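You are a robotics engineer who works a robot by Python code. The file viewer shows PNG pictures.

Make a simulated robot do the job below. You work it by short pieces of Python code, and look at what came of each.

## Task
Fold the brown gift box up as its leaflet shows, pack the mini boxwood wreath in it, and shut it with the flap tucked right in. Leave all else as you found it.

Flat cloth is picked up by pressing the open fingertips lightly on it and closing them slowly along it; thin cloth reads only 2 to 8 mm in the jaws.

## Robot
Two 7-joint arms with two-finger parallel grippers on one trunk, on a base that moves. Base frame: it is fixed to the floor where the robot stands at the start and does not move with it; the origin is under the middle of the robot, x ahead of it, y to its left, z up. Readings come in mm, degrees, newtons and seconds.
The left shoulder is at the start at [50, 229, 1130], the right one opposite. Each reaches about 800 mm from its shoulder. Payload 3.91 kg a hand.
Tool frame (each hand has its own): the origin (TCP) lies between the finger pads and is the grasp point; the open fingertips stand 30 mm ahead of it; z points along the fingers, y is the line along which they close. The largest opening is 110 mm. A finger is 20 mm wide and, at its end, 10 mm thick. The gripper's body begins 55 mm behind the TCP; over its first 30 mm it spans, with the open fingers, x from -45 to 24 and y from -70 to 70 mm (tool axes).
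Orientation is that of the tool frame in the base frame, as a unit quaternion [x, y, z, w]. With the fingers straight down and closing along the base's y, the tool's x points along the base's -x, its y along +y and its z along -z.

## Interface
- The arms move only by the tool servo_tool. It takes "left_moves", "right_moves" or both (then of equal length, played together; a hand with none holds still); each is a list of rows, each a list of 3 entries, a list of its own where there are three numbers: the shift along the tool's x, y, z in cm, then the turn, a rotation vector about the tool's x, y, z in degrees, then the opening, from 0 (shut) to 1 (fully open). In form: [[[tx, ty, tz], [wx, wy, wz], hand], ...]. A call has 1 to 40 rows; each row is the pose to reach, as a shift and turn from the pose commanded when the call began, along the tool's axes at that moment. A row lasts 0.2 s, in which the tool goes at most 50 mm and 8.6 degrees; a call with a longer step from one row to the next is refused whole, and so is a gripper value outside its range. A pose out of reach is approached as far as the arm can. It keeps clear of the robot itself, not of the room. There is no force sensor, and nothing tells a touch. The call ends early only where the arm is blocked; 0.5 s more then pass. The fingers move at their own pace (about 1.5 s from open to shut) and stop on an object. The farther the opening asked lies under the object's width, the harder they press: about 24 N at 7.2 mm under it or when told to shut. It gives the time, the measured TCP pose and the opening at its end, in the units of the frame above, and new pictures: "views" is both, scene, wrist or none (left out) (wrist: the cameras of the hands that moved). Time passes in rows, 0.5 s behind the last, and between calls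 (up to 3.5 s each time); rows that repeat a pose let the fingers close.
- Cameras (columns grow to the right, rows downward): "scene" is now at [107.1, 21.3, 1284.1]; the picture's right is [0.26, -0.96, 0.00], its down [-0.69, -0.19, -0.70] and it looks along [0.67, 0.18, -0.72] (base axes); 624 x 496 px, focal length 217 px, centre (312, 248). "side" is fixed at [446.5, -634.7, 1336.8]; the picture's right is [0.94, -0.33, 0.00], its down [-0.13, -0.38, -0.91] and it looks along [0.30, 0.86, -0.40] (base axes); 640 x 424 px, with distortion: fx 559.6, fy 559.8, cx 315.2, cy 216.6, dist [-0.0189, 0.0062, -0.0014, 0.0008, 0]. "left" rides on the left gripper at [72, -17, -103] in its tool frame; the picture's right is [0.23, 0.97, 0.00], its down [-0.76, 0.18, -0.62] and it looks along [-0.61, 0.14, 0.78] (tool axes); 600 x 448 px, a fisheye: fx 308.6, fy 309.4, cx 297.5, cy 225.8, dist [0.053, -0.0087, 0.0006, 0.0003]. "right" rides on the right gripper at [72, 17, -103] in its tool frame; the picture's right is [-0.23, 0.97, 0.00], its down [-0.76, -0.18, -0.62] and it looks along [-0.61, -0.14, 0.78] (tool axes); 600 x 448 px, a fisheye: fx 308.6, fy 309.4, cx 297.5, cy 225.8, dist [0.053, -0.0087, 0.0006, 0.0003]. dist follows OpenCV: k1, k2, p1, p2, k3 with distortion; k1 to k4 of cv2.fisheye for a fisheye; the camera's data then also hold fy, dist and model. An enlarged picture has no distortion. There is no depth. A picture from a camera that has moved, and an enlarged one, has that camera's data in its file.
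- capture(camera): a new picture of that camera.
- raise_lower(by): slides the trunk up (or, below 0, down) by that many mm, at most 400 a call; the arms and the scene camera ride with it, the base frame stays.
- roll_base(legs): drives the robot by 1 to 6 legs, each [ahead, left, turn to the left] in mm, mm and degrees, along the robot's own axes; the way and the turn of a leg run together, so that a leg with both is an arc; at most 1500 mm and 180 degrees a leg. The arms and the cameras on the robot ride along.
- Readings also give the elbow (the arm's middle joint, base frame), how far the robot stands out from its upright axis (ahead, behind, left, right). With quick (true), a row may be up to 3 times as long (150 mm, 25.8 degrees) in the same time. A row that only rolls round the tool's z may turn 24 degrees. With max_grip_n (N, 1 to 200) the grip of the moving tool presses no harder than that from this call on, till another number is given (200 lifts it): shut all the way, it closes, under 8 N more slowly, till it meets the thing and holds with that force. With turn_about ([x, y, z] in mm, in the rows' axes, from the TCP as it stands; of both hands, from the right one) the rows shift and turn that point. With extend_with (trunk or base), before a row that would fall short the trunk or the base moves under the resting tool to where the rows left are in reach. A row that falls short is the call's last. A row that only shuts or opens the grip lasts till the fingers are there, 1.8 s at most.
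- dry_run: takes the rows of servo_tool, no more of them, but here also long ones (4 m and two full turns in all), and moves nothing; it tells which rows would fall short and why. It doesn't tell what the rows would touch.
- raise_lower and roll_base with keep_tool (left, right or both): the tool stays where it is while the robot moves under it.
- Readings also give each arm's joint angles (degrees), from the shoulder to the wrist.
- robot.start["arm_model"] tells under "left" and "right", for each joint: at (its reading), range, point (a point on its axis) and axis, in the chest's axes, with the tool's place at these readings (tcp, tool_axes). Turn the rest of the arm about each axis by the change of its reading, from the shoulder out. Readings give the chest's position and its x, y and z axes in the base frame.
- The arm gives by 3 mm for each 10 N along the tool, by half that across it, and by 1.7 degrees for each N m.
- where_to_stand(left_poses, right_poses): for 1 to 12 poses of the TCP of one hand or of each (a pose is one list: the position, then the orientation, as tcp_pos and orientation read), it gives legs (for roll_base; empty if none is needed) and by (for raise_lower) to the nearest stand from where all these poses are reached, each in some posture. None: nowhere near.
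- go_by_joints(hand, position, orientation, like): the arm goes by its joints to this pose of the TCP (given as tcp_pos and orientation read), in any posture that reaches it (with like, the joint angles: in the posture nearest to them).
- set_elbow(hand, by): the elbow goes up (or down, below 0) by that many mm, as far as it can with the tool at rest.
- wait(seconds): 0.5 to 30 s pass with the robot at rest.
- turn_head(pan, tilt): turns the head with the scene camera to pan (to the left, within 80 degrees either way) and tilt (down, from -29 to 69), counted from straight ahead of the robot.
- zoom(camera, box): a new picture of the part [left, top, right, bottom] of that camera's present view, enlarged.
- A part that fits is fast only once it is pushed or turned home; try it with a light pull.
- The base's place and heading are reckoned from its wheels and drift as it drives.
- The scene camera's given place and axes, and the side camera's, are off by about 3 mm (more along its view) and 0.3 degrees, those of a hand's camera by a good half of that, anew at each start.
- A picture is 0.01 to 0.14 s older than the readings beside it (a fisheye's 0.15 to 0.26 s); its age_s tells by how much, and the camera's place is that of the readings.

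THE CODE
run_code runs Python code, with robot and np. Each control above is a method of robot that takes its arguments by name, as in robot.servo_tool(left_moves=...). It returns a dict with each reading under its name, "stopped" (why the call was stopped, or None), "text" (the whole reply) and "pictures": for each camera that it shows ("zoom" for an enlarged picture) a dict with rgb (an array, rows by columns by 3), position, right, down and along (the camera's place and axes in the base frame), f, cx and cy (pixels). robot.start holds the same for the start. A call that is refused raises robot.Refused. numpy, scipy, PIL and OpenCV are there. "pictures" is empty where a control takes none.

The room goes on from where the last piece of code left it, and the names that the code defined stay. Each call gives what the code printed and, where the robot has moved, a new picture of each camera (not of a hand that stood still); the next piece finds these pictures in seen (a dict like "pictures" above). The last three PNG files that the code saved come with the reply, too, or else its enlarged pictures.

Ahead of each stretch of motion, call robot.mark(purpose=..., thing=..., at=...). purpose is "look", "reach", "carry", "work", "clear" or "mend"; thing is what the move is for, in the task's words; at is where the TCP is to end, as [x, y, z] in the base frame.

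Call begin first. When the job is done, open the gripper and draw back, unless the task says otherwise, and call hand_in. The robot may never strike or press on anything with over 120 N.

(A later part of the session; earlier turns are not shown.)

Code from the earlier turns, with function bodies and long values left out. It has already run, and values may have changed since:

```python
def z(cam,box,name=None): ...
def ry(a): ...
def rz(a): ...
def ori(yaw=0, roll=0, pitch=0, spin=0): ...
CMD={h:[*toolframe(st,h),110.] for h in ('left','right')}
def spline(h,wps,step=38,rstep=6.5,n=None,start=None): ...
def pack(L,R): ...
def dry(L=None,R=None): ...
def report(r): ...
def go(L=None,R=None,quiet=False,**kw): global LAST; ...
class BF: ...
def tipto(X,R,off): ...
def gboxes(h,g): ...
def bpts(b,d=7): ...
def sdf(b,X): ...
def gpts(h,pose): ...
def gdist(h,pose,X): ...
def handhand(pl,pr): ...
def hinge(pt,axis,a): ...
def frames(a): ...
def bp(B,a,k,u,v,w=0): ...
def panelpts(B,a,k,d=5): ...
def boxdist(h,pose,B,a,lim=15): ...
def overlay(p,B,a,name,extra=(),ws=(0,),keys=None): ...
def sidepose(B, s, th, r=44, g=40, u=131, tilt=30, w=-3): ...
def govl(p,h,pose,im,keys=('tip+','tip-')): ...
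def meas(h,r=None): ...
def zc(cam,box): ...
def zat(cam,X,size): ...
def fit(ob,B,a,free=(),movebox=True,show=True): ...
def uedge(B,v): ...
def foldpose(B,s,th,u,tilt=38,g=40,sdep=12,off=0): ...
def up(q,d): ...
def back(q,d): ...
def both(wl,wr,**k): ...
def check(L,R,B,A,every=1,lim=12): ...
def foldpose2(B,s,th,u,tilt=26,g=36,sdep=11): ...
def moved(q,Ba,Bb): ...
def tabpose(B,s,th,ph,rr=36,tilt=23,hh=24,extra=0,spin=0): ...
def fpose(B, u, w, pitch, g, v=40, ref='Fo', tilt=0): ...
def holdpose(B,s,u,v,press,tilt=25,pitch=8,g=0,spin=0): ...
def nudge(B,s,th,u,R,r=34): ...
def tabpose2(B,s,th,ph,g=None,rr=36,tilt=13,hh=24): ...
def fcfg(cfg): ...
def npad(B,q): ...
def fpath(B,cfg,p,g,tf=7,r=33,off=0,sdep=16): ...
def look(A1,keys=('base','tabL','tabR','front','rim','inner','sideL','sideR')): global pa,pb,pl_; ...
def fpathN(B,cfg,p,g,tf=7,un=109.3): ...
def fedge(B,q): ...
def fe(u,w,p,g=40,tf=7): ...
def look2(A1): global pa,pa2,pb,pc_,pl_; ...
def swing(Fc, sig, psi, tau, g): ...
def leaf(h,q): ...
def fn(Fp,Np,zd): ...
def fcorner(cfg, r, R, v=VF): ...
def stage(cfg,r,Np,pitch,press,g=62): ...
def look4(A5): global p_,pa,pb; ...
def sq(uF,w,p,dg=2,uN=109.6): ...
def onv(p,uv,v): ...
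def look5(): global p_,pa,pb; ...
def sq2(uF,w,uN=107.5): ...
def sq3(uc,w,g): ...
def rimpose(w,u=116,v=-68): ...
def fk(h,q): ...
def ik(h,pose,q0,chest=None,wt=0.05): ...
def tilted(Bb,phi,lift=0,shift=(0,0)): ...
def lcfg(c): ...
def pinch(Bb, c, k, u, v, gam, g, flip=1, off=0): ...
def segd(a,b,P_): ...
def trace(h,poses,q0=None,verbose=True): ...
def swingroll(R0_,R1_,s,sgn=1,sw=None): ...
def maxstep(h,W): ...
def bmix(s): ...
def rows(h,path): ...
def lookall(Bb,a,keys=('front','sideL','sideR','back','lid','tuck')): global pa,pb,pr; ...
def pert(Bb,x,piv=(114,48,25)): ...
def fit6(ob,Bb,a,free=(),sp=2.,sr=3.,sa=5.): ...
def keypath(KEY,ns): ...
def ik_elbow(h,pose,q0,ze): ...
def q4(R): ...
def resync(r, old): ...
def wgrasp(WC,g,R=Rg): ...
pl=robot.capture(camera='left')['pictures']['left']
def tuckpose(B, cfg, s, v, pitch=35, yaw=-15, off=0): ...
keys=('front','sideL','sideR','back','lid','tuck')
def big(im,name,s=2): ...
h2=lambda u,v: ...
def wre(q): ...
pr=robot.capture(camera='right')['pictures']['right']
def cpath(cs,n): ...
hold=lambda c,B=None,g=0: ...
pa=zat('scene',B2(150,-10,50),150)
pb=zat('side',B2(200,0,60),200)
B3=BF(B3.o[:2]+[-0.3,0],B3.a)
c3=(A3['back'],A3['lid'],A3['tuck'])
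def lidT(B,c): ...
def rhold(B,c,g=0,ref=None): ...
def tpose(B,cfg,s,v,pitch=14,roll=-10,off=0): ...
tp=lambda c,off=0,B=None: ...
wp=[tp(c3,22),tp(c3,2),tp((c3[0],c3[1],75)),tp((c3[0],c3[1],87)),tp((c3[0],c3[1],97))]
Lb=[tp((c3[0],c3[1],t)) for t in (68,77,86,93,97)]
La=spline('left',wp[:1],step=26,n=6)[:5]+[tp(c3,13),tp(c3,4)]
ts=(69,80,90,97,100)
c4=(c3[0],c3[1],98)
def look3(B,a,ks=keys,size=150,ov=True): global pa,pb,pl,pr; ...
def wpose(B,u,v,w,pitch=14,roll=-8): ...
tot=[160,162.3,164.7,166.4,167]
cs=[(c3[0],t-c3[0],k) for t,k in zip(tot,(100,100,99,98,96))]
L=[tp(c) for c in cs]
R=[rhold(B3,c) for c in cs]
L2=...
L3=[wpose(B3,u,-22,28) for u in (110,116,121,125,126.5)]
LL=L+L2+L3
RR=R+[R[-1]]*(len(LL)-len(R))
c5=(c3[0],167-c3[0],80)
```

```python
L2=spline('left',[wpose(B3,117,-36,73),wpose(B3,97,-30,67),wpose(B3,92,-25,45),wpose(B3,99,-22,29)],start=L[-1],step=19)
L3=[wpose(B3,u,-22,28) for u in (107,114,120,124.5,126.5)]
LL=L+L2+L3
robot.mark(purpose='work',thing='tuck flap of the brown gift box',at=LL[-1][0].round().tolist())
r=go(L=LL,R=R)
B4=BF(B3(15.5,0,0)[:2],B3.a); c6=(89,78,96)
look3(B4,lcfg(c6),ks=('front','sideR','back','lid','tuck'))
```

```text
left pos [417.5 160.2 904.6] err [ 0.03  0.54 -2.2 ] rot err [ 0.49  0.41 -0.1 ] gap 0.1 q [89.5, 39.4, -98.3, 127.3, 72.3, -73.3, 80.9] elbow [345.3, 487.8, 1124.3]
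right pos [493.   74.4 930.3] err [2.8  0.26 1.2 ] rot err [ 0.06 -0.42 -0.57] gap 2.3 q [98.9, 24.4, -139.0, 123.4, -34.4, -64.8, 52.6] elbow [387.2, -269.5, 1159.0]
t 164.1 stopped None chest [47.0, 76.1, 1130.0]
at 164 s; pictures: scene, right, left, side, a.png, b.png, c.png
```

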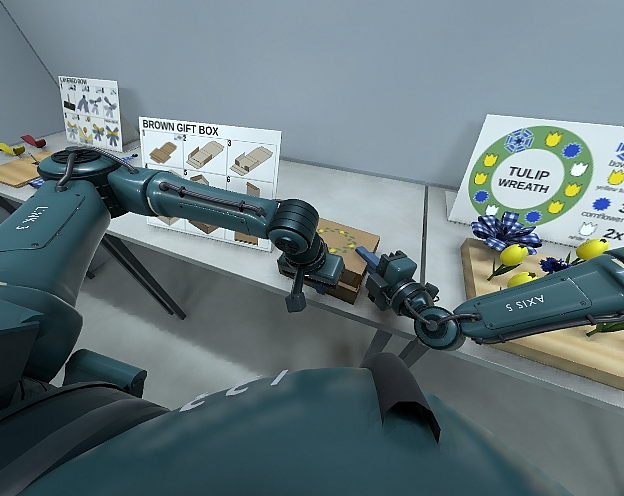

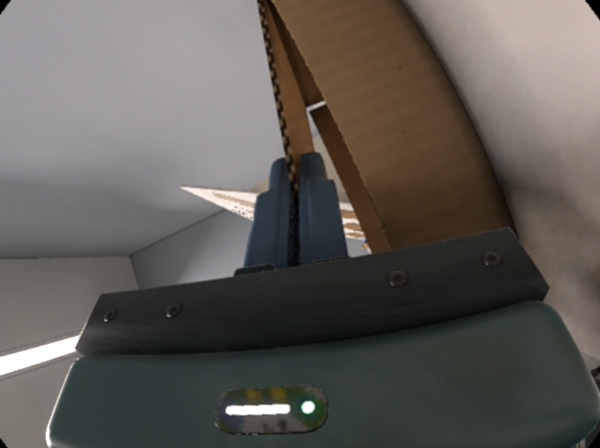

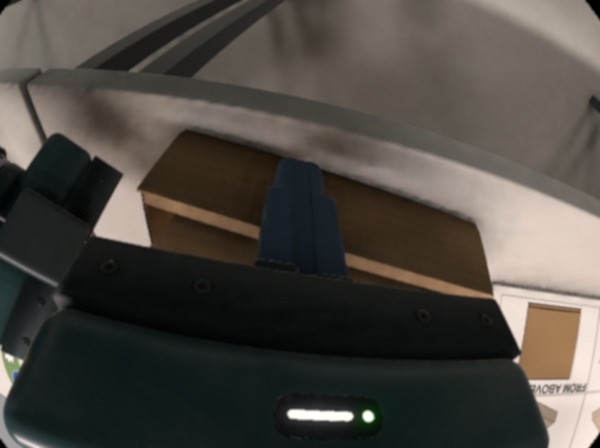

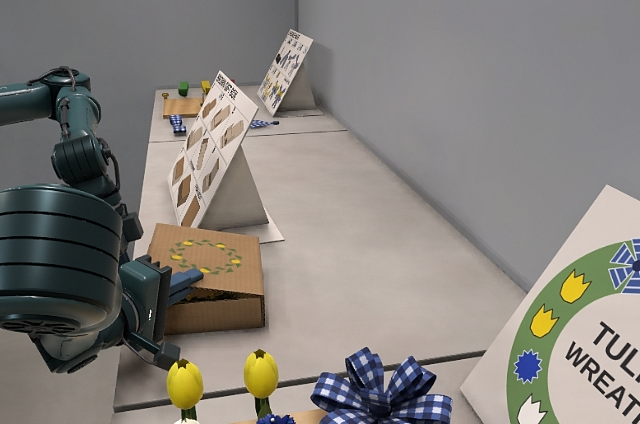

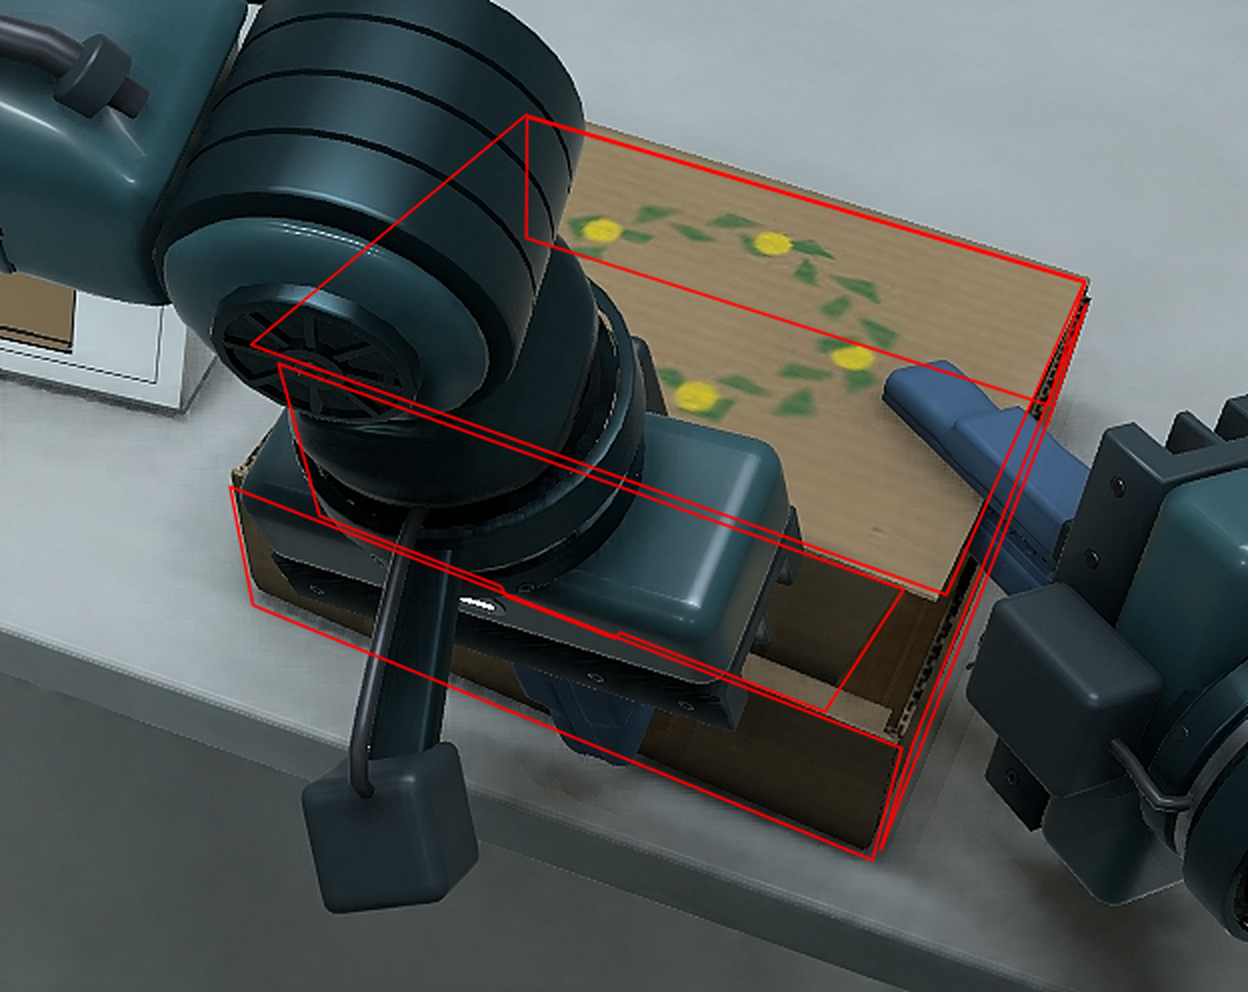

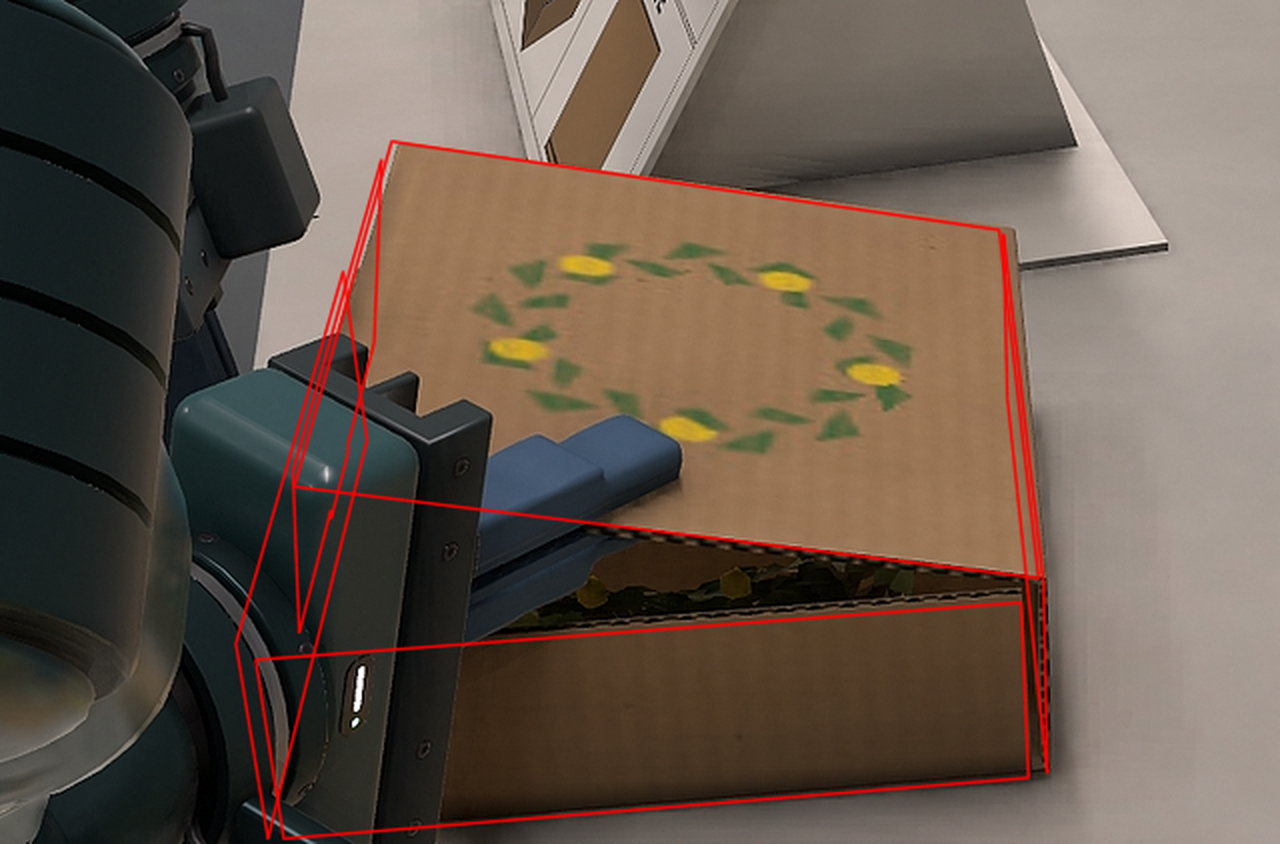

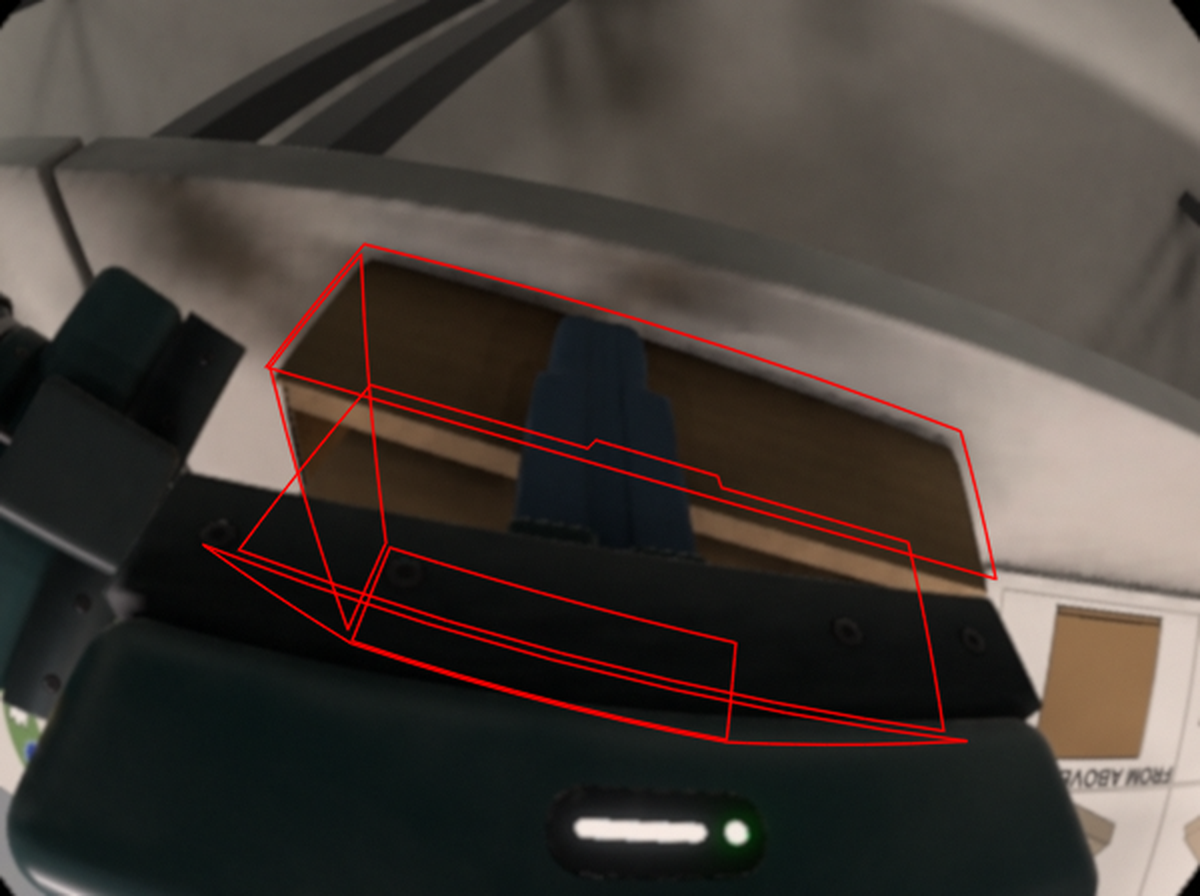

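```python
ob=[(pa,h2(232,478),('front',55.0,97,-3)),(pa,h2(867,848),('front',111,-97,-3)),(pa,h2(897,743),('front',55.0,-97,-3)),(pa,h2(1088,277),('lid',346,-96.2,-3)),(pa,h2(938,598),('lid',520.6,-96.2,-3)),
    (pb,h2(396,145),('lid',520.6,96.2,-3)),(pb,h2(1016,229),('lid',346,96.2,-3)),(pb,h2(1047,578),('lid',346,-96.2,-3)),(pb,h2(1022,597),('sideR',290,-147.3,-3)),(pb,h2(1050,770),('back',292,-96.2,-3))]
B5,A5=fit(ob,B4,lcfg(c6),free=('back','lid'))
c7=(A5['back'],A5['lid'],96)
m=meas('right'); tip=m[0]+m[1][:,2]*29.5; print('tip in lid',(np.linalg.inv(frames(A5)['lid'])@np.r_[B5.inv(tip),1])[:3])
X=bp(B5,A5,'lid',507,0,-3); print('lid point in right tool frame',(X-m[0])@m[1], B5.inv(X))
print(boxdist('right',[m[0],m[1],12],B5,A5))
Rp=B5.R@ori(pitch=5)
def ppose(X): return [tipto(X,Rp,[8,0,29.4]),Rp,0]
Pl=ppose(X+[0,0,1.5])
L=spline('left',[wpose(B5,99,-20,40),wpose(B5,96,-14,78,pitch=12,roll=-5),ppose(B5(108,-5,107)),ppose(X+[-3,0,14]),Pl],step=22)
check(L,None,B5,lcfg(c7),lim=20); dry(L)
```

```text
B [329.23 196.73 852.8 ] -10.69 {'sideL': 87.5, 'sideR': 89.0, 'tabL': 90.0, 'tabR': 90.0, 'front': 89.5, 'rim': 88.0, 'inner': 92.0, 'back': 88.6, 'lid': 79.1, 'tuck': 96.0} res mm [-0.8 -0.8  0.1  1.8 -0.  -0.9 -0.7 -0.3  0.1 -0.   0.4  0.1 -0.9  0.1  0.4 -0.1  0.6  1.1  0.2  1.2]
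tip in lid [442.53 -66.79  -2.53]
lid point in right tool frame [-92.06  -0.07  41.45] [138.72  -0.    87.86]
{'sideR': (5.8, 'fin+'), 'lid': (3.4, 'tip+')}
0 (46.9, 'rail', 'block') L {'tabR': (8.4, 'tip-'), 'front': (3.0, 'tip-'), 'rim': (8.7, 'tip-'), 'inner': (9.1, 'tip-'), 'tuck': (13.9, 'tip+')} R 
1 (53.7, 'rail', 'block') L {'tabR': (18.6, 'tip-'), 'front': (9.5, 'tip+'), 'rim': (11.9, 'tip-'), 'inner': (15.4, 'tip+')} R 
2 (62.8, 'rail', 'block') L {'front': (15.9, 'tip+'), 'rim': (15.9, 'tip+')} R 
3 (72.0, 'rail', 'block') L {} R 
4 (73.1, 'rail', 'rail') L {'lid': (19.7, 'tip+'), 'tuck': (18.9, 'tip+')} R 
5 (71.5, 'rail', 'rail') L {'lid': (17.9, 'tip+'), 'tuck': (19.1, 'tip+')} R 
6 (71.0, 'rail', 'rail') L {'lid': (13.7, 'tip+'), 'tuck': (15.2, 'tip+')} R 
7 (64.7, 'tip-', 'tip-') L {'lid': (7.3, 'tip+'), 'tuck': (10.9, 'tip+')} R 
8 (63.3, 'tip-', 'tip-') L {'lid': (1.0, 'tip+'), 'tuck': (9.1, 'tip+')} R 
every row is in reach
at 164 s; pictures: scene, side
```

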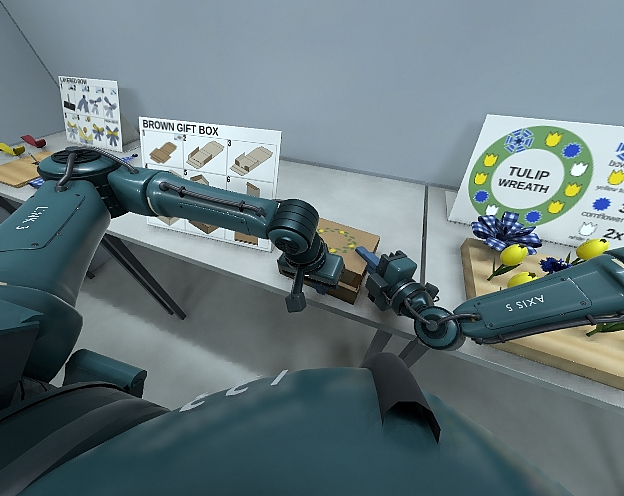

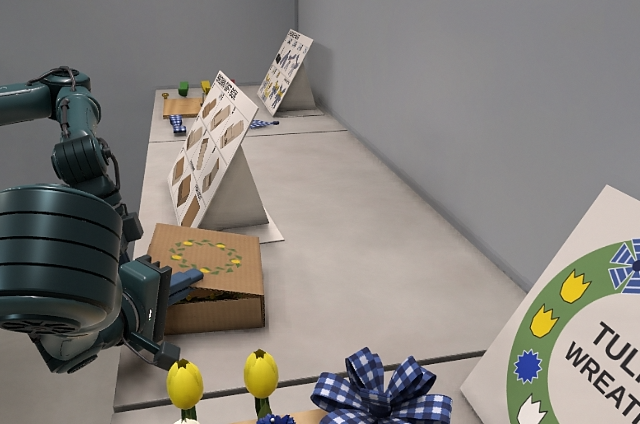

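```python
Pl=ppose(X+[0,0,2.2])
L=spline('left',[wpose(B5,99,-20,40),wpose(B5,96,-14,78,pitch=12,roll=-5),ppose(B5(108,-5,107)),ppose(X+[-3,0,15]),Pl],step=22)
robot.mark(purpose='reach',thing='lid of the brown gift box',at=Pl[0].round().tolist())
r=go(L=L)
look3(B5,lcfg(c7),ks=('front','sideR','back','lid','tuck'))
```

```text
left pos [469.9 168.4 972.9] err [-0.97 -1.6   0.06] rot err [ 0.47  0.01 -0.09] gap 0.1 q [97.0, 32.6, -93.1, 109.7, 91.2, -87.0, 65.8] elbow [366.5, 456.3, 1168.9]
right pos [491.4  76.  929.7] err [1.2  1.86 0.6 ] rot err [-0.08  0.03  0.3 ] gap 2.3 q [98.1, 24.3, -139.3, 123.0, -35.6, -64.3, 53.1] elbow [385.0, -262.1, 1161.4]
t 166.3 stopped None chest [48.1, 76.4, 1134.7]
at 166 s; pictures: scene, left, side, a.png, b.png, c.png
```

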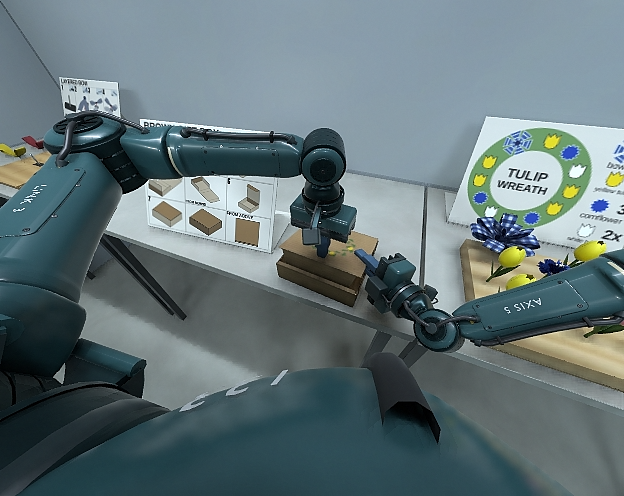

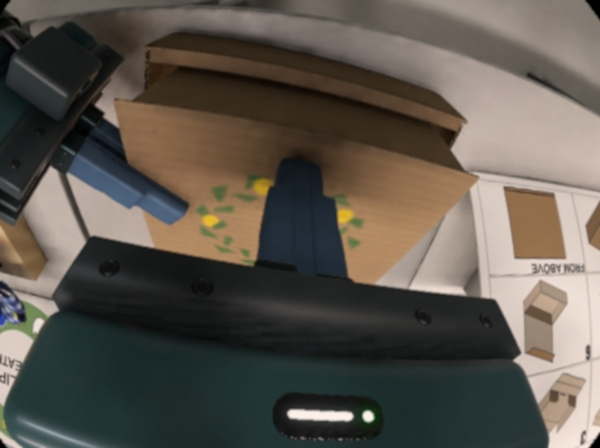

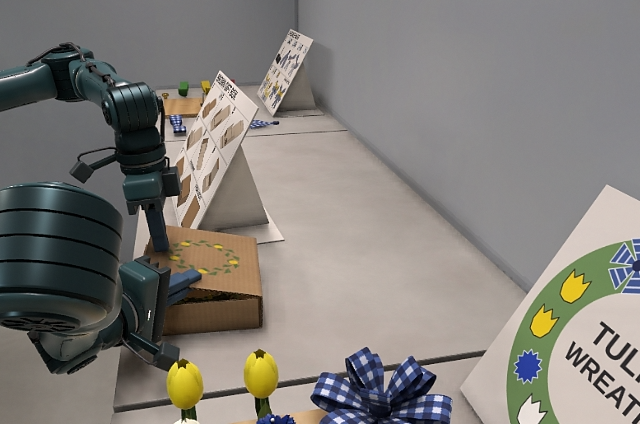

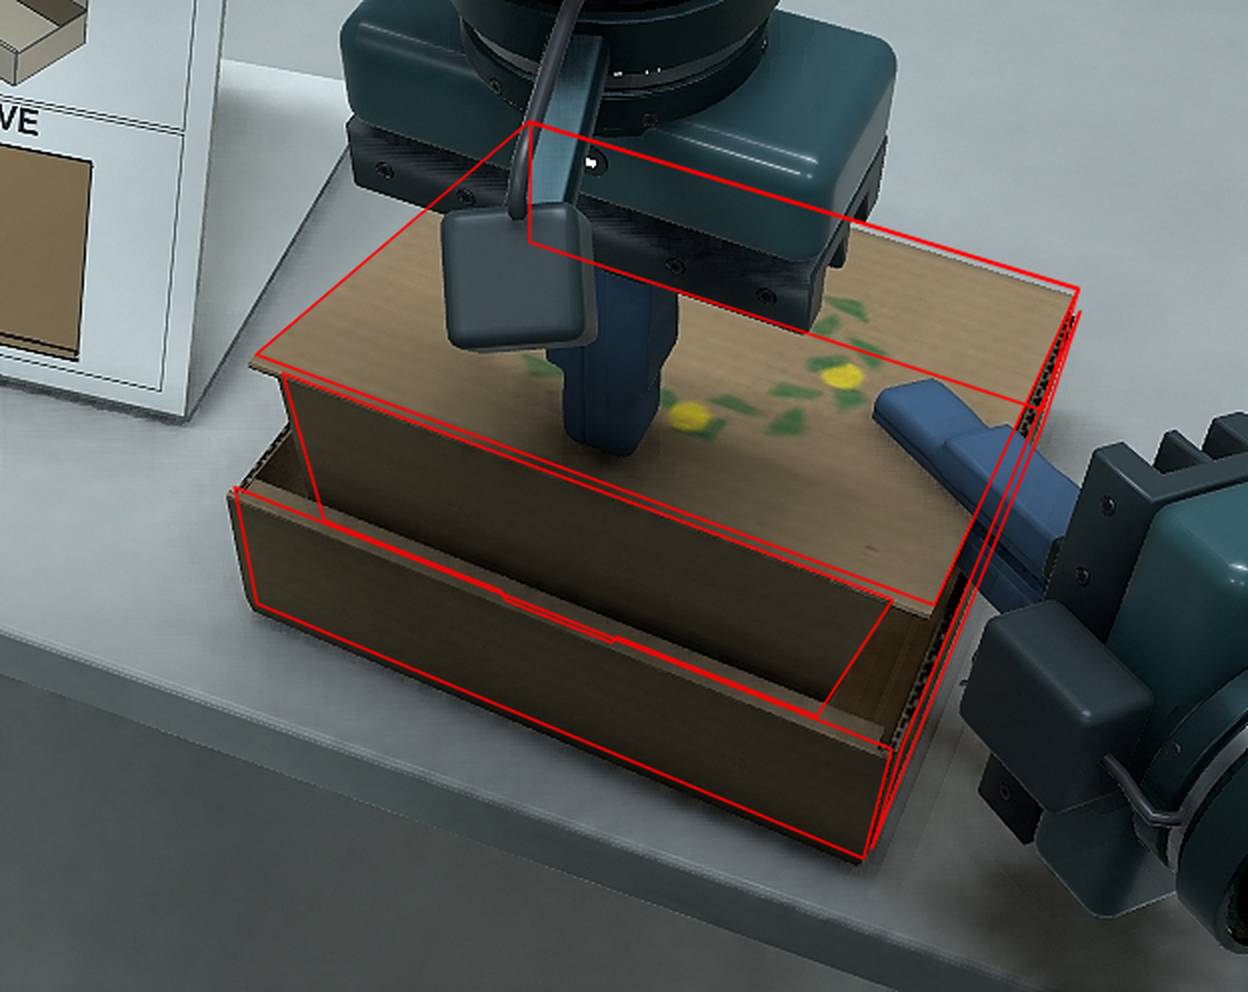

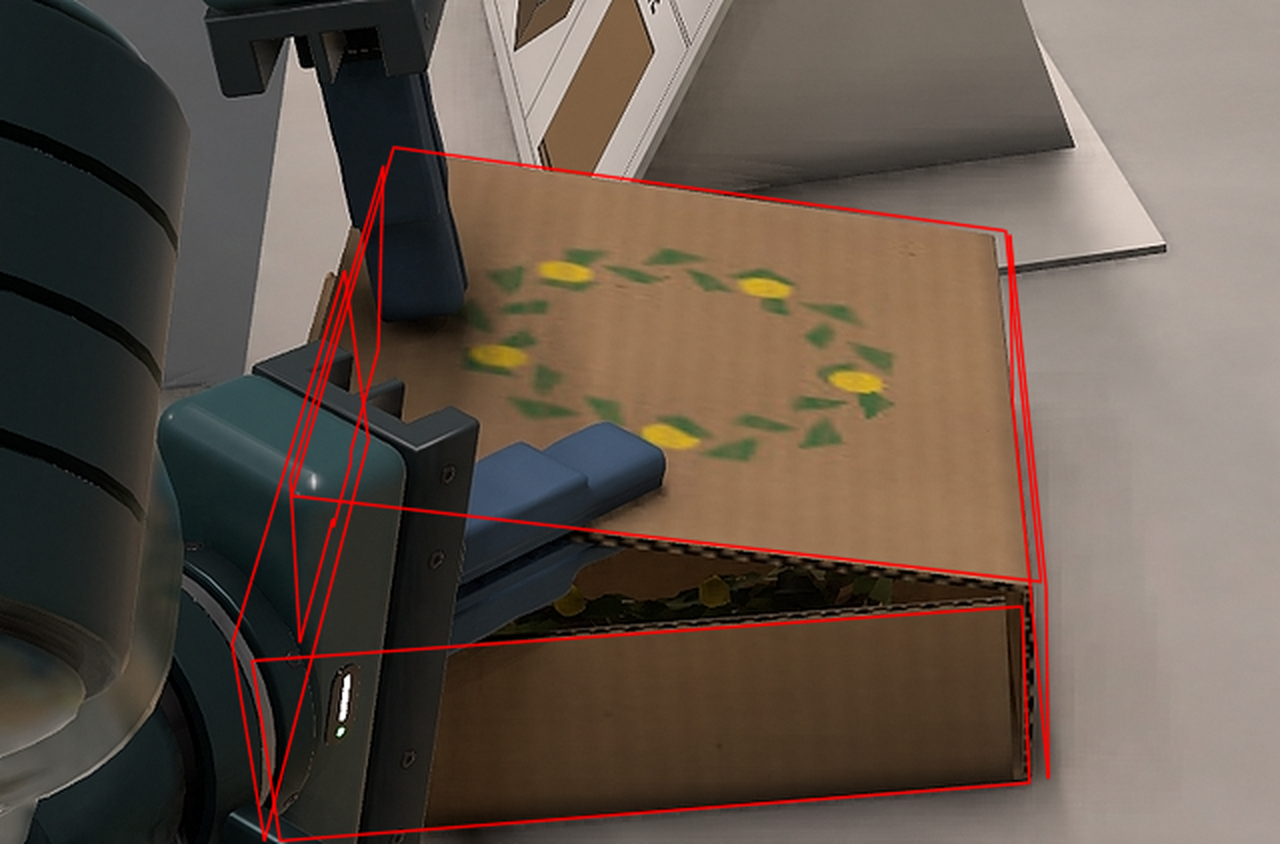

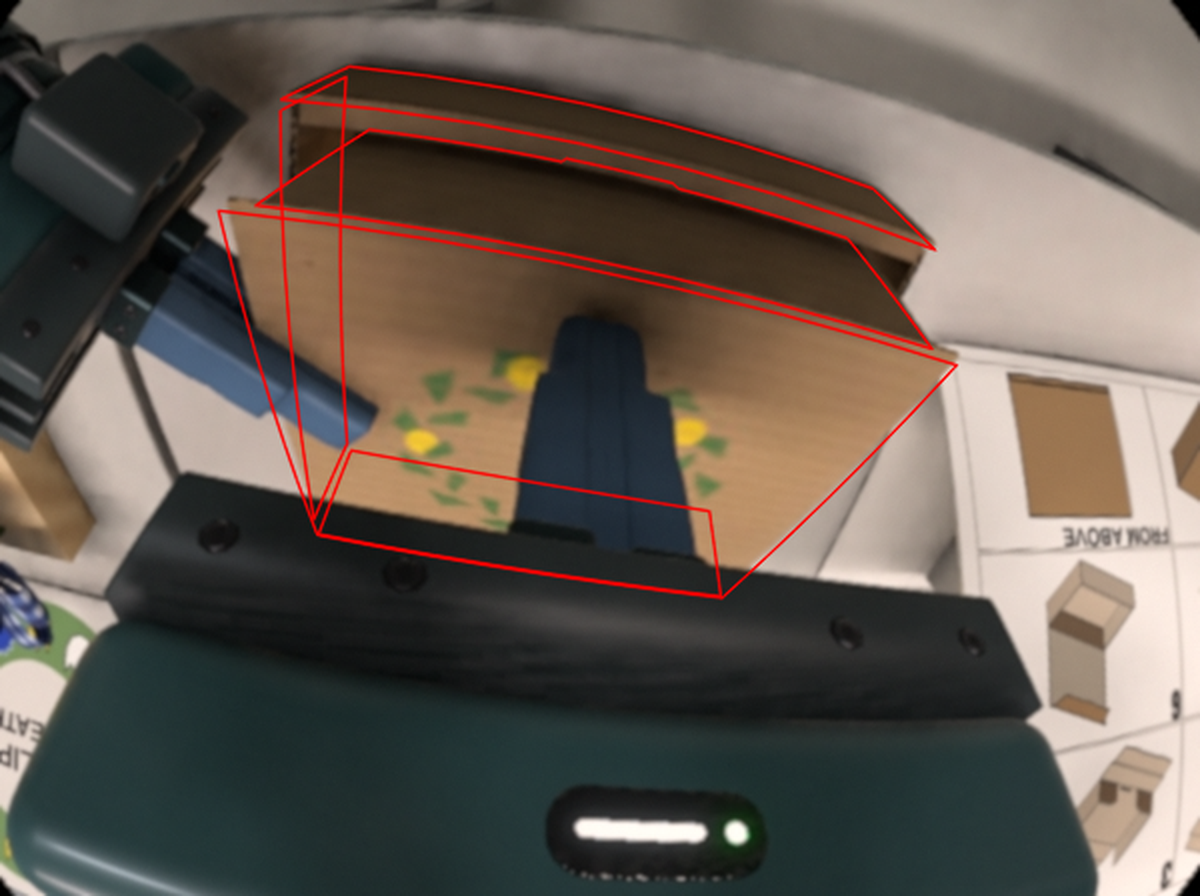

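```python
B6=BF(B5(-3.2,0.3,0)[:2],B5.a+0.2)
Ro=[CMD['right'][0],CMD['right'][1],12]
Rw1=[up(back(Ro,d),[0,0,z_]) for d,z_ in((8,1),(22,1.2),(38,1.5),(54,2.5))]
Rend=up(back(Ro,85),[0,0,45]); Rend[2]=12
Rw2=[up(back(Ro,d),[0,0,z_]) for d,z_ in((67,9),(76,20),(82,32),(85,42),(86,46))]
p0=CMD['left'][0]
dn=lambda f:[p0+B5.R@np.array([-4.5*(1-(1-f)**2),0,-(90.1-50.8)*f]),Rp,0]
Lp=[dn(f) for f in (0.1,0.3,0.52,0.72,0.87,0.96,1.0)]
R=[Ro]+Rw1+Rw2; L=[list(CMD['left'])]*5+Lp
for i,r_ in enumerate(R): 
    X_=np.vstack(list(gpts('right',r_).values())); print(i,boxdist('right',r_,B6,lcfg((87.5,80.2,96))),X_[:,2].min().round(),handhand(L[i],r_)[0])
print(B5.inv(Lp[-1][0]+Rp@[8,0,29.4]))
trace('right',R[1::2]); dry(L,R)
```

```text
0 {'sideR': (4.7, 'fin+'), 'lid': (3.8, 'fin-')} 866.0 63.4
1 {'sideR': (7.0, 'fin+'), 'lid': (4.1, 'fin+')} 868.0 66.0
2 {'sideR': (10.4, 'tip+'), 'lid': (3.9, 'tip+')} 870.0 72.5
3 {'sideR': (13.4, 'tip+'), 'lid': (3.6, 'tip+')} 873.0 80.8
4 {'lid': (8.8, 'tip+')} 876.0 88.2
5 {} 884.0 83.4
6 {} 896.0 74.5
7 {} 909.0 68.6
8 {} 919.0 64.2
9 {} 924.0 61.0
[134.22  -0.    50.76]
[  98   25 -140  125  -36  -65   53] e 0.0 elbow [ 383. -273. 1162.] wrist [344. -57. 956.] tulip 58
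[  99   29 -143  130  -39  -67   51] e 0.0 elbow [ 374. -292. 1165.] wrist [322. -77. 961.] tulip 69
[ 102   33 -145  136  -41  -68   50] e 0.0 elbow [ 362. -312. 1172.] wrist [301. -96. 972.] tulip 69
[ 107   36 -147  141  -40  -68   49] e 0.0 elbow [ 349. -327. 1192.] wrist [ 290. -106.  997.] tulip 67
[ 110   38 -147  143  -38  -67   48] e 0.0 elbow [ 341. -333. 1204.] wrist [ 287. -108. 1012.] tulip 67
every row is in reach
at 166 s; pictures: scene, side
```

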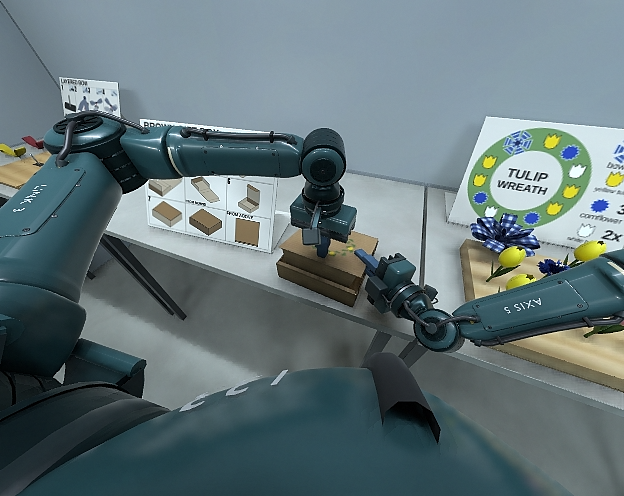

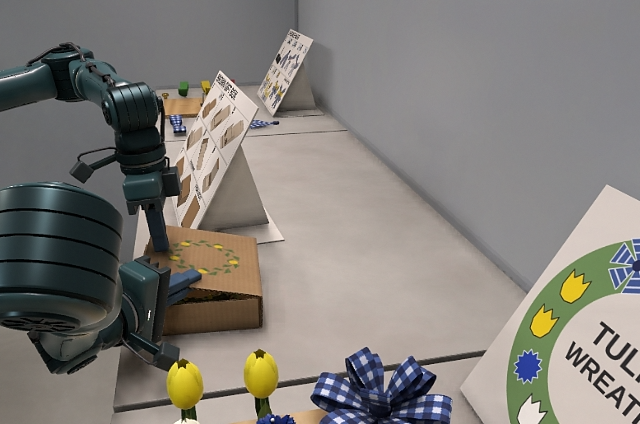

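```python
Rw2=[up(back(Ro,d),B5.R@[0,-s_,z_]) for d,s_,z_ in((64,4,7),(68,11,15),(70,18,23),(70,23,29),(70,25,31))]
robot.mark(purpose='clear',thing='lid of the brown gift box',at=Rw2[-1][0].round().tolist())
r=go(R=[Ro],quiet=True); print(r['right_finger_gap'])
R=Rw1+Rw2; L=[list(CMD['left'])]*4+Lp
robot.mark(purpose='work',thing='lid of the brown gift box',at=Lp[-1][0].round().tolist())
r=go(L=L,R=R)
m=meas('left'); print('tip',B6.inv(m[0]+m[1]@[8,0,29.4]))
look3(B6,lcfg((90,90,90)),ks=('front','sideR','back','lid'),ov=False)
```

```text
12.2
left pos [464.9 170.7 936.9] err [-1.54 -0.13  3.36] rot err [ 0.48  0.12 -0.09] gap 0.1 q [94.5, 32.9, -96.9, 111.1, 87.3, -82.9, 67.2] elbow [365.9, 460.7, 1151.9]
right pos [434.8   5.2 969. ] err [ 0.88  1.94 -0.43] rot err [-0.05 -0.08  0.25] gap 12.2 q [86.1, 55.8, -124.1, 140.7, -39.5, -49.8, 30.8] elbow [290.6, -398.5, 1110.2]
t 169.4 stopped None chest [47.1, 76.6, 1134.9]
tip [135.82  -0.95  54.14]
at 169 s; pictures: scene, right, left, side, a.png, b.png, c.png
```

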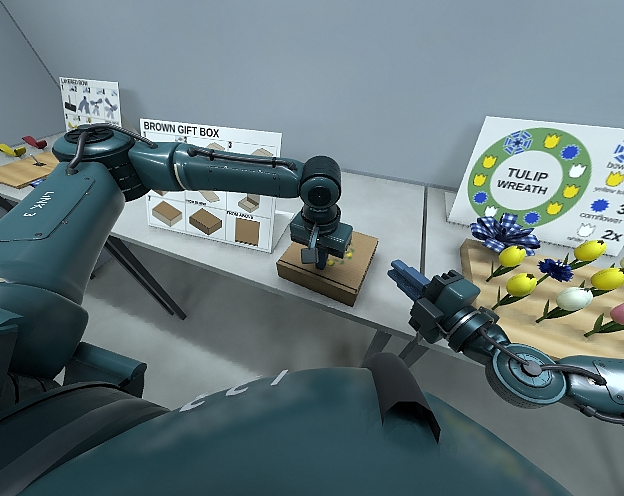

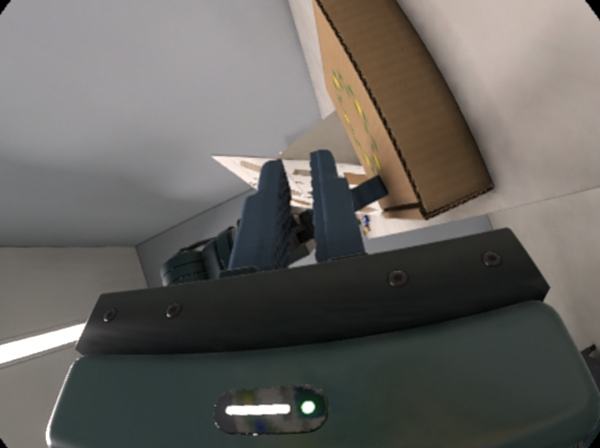

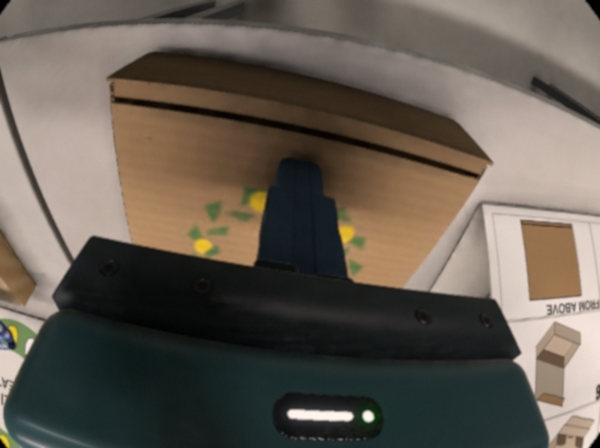

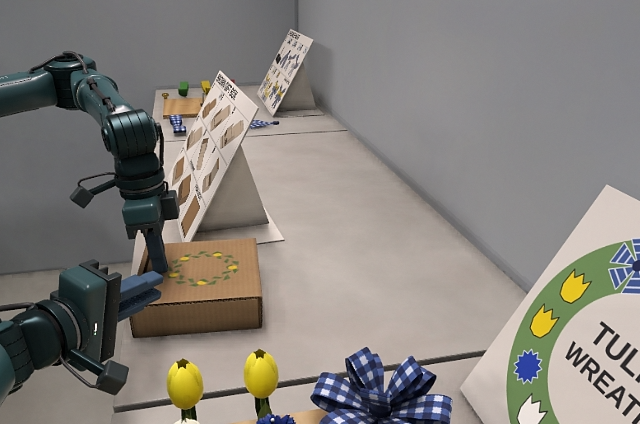

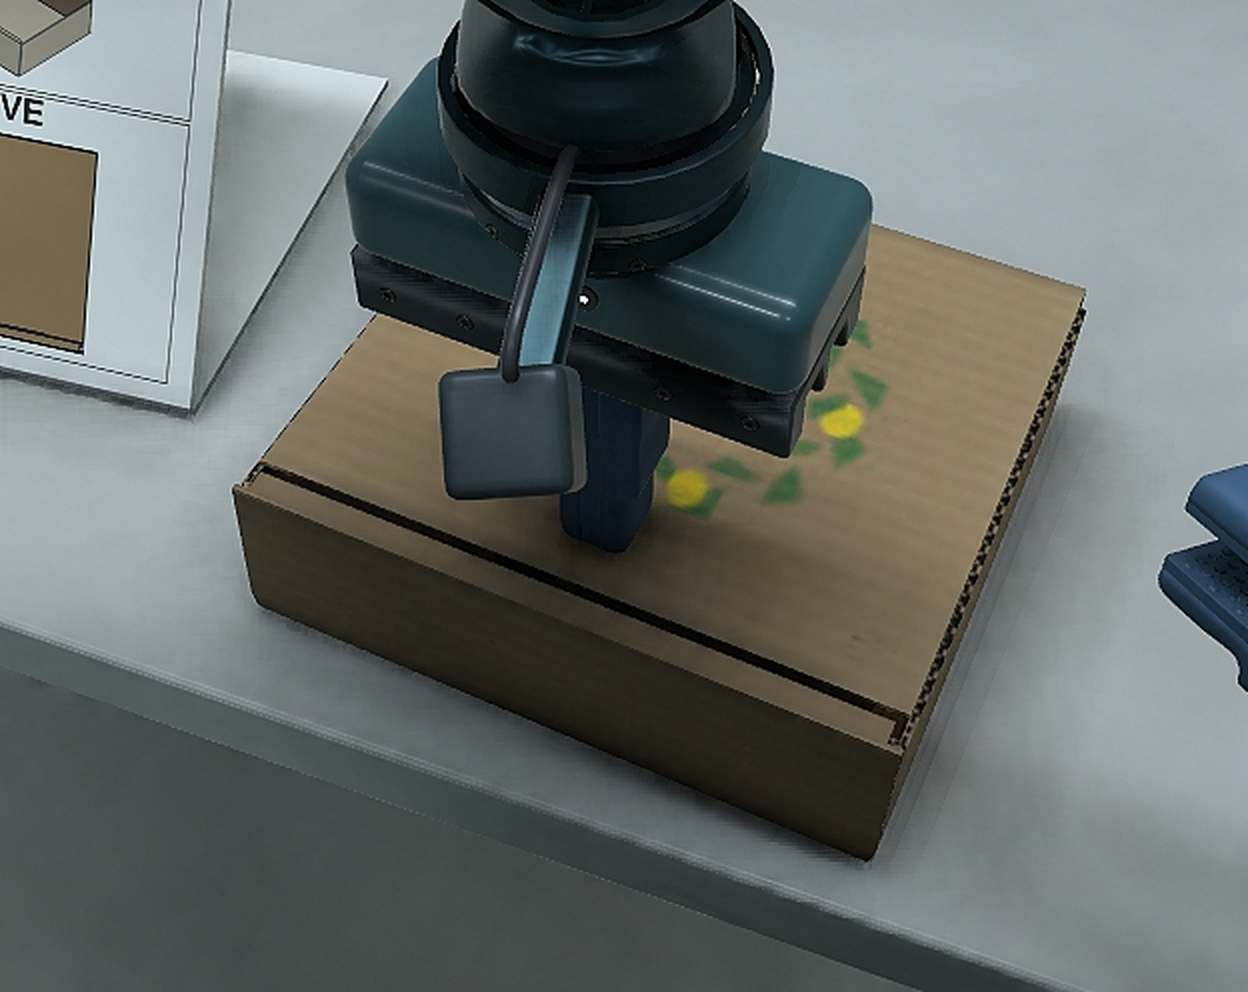

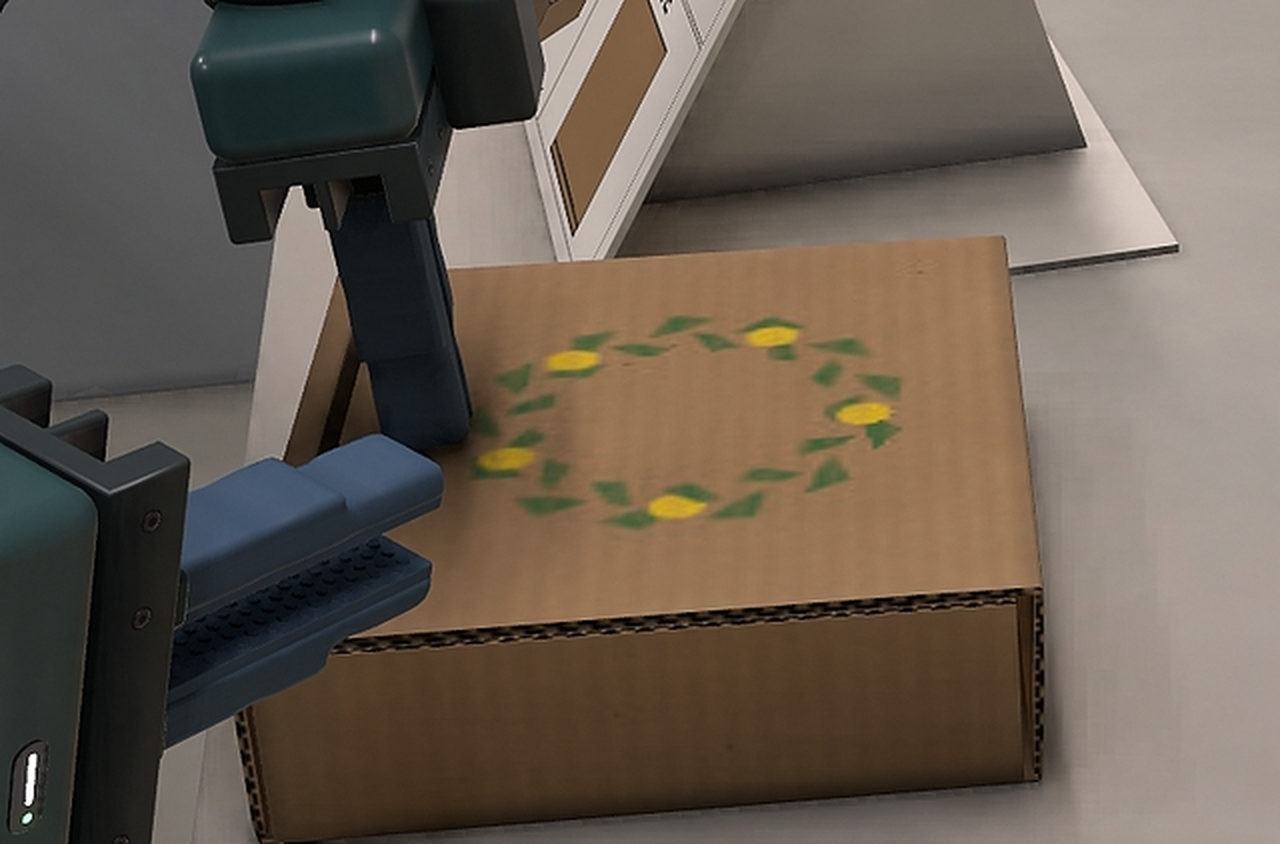

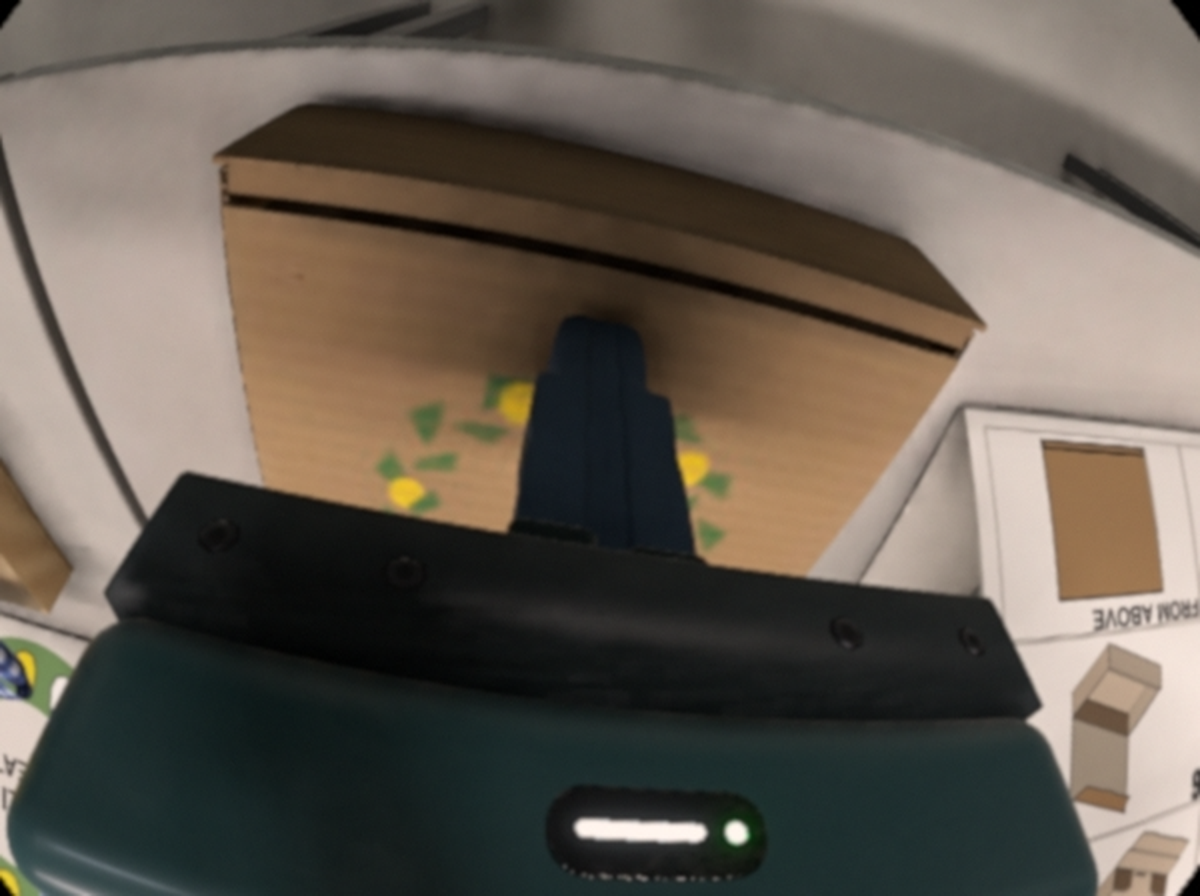

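```python
p1=zat('scene',B6(120,-90,45),45); p2=zat('side',B6(280,-96,28),70); p3=z('right',[350,110,520,240])
big(p1['rgb'],'a.png'); big(p2['rgb'],'b.png'); big(p3['rgb'],'c.png')
```

```text
at 169 s; pictures: a.png, b.png, c.png
```

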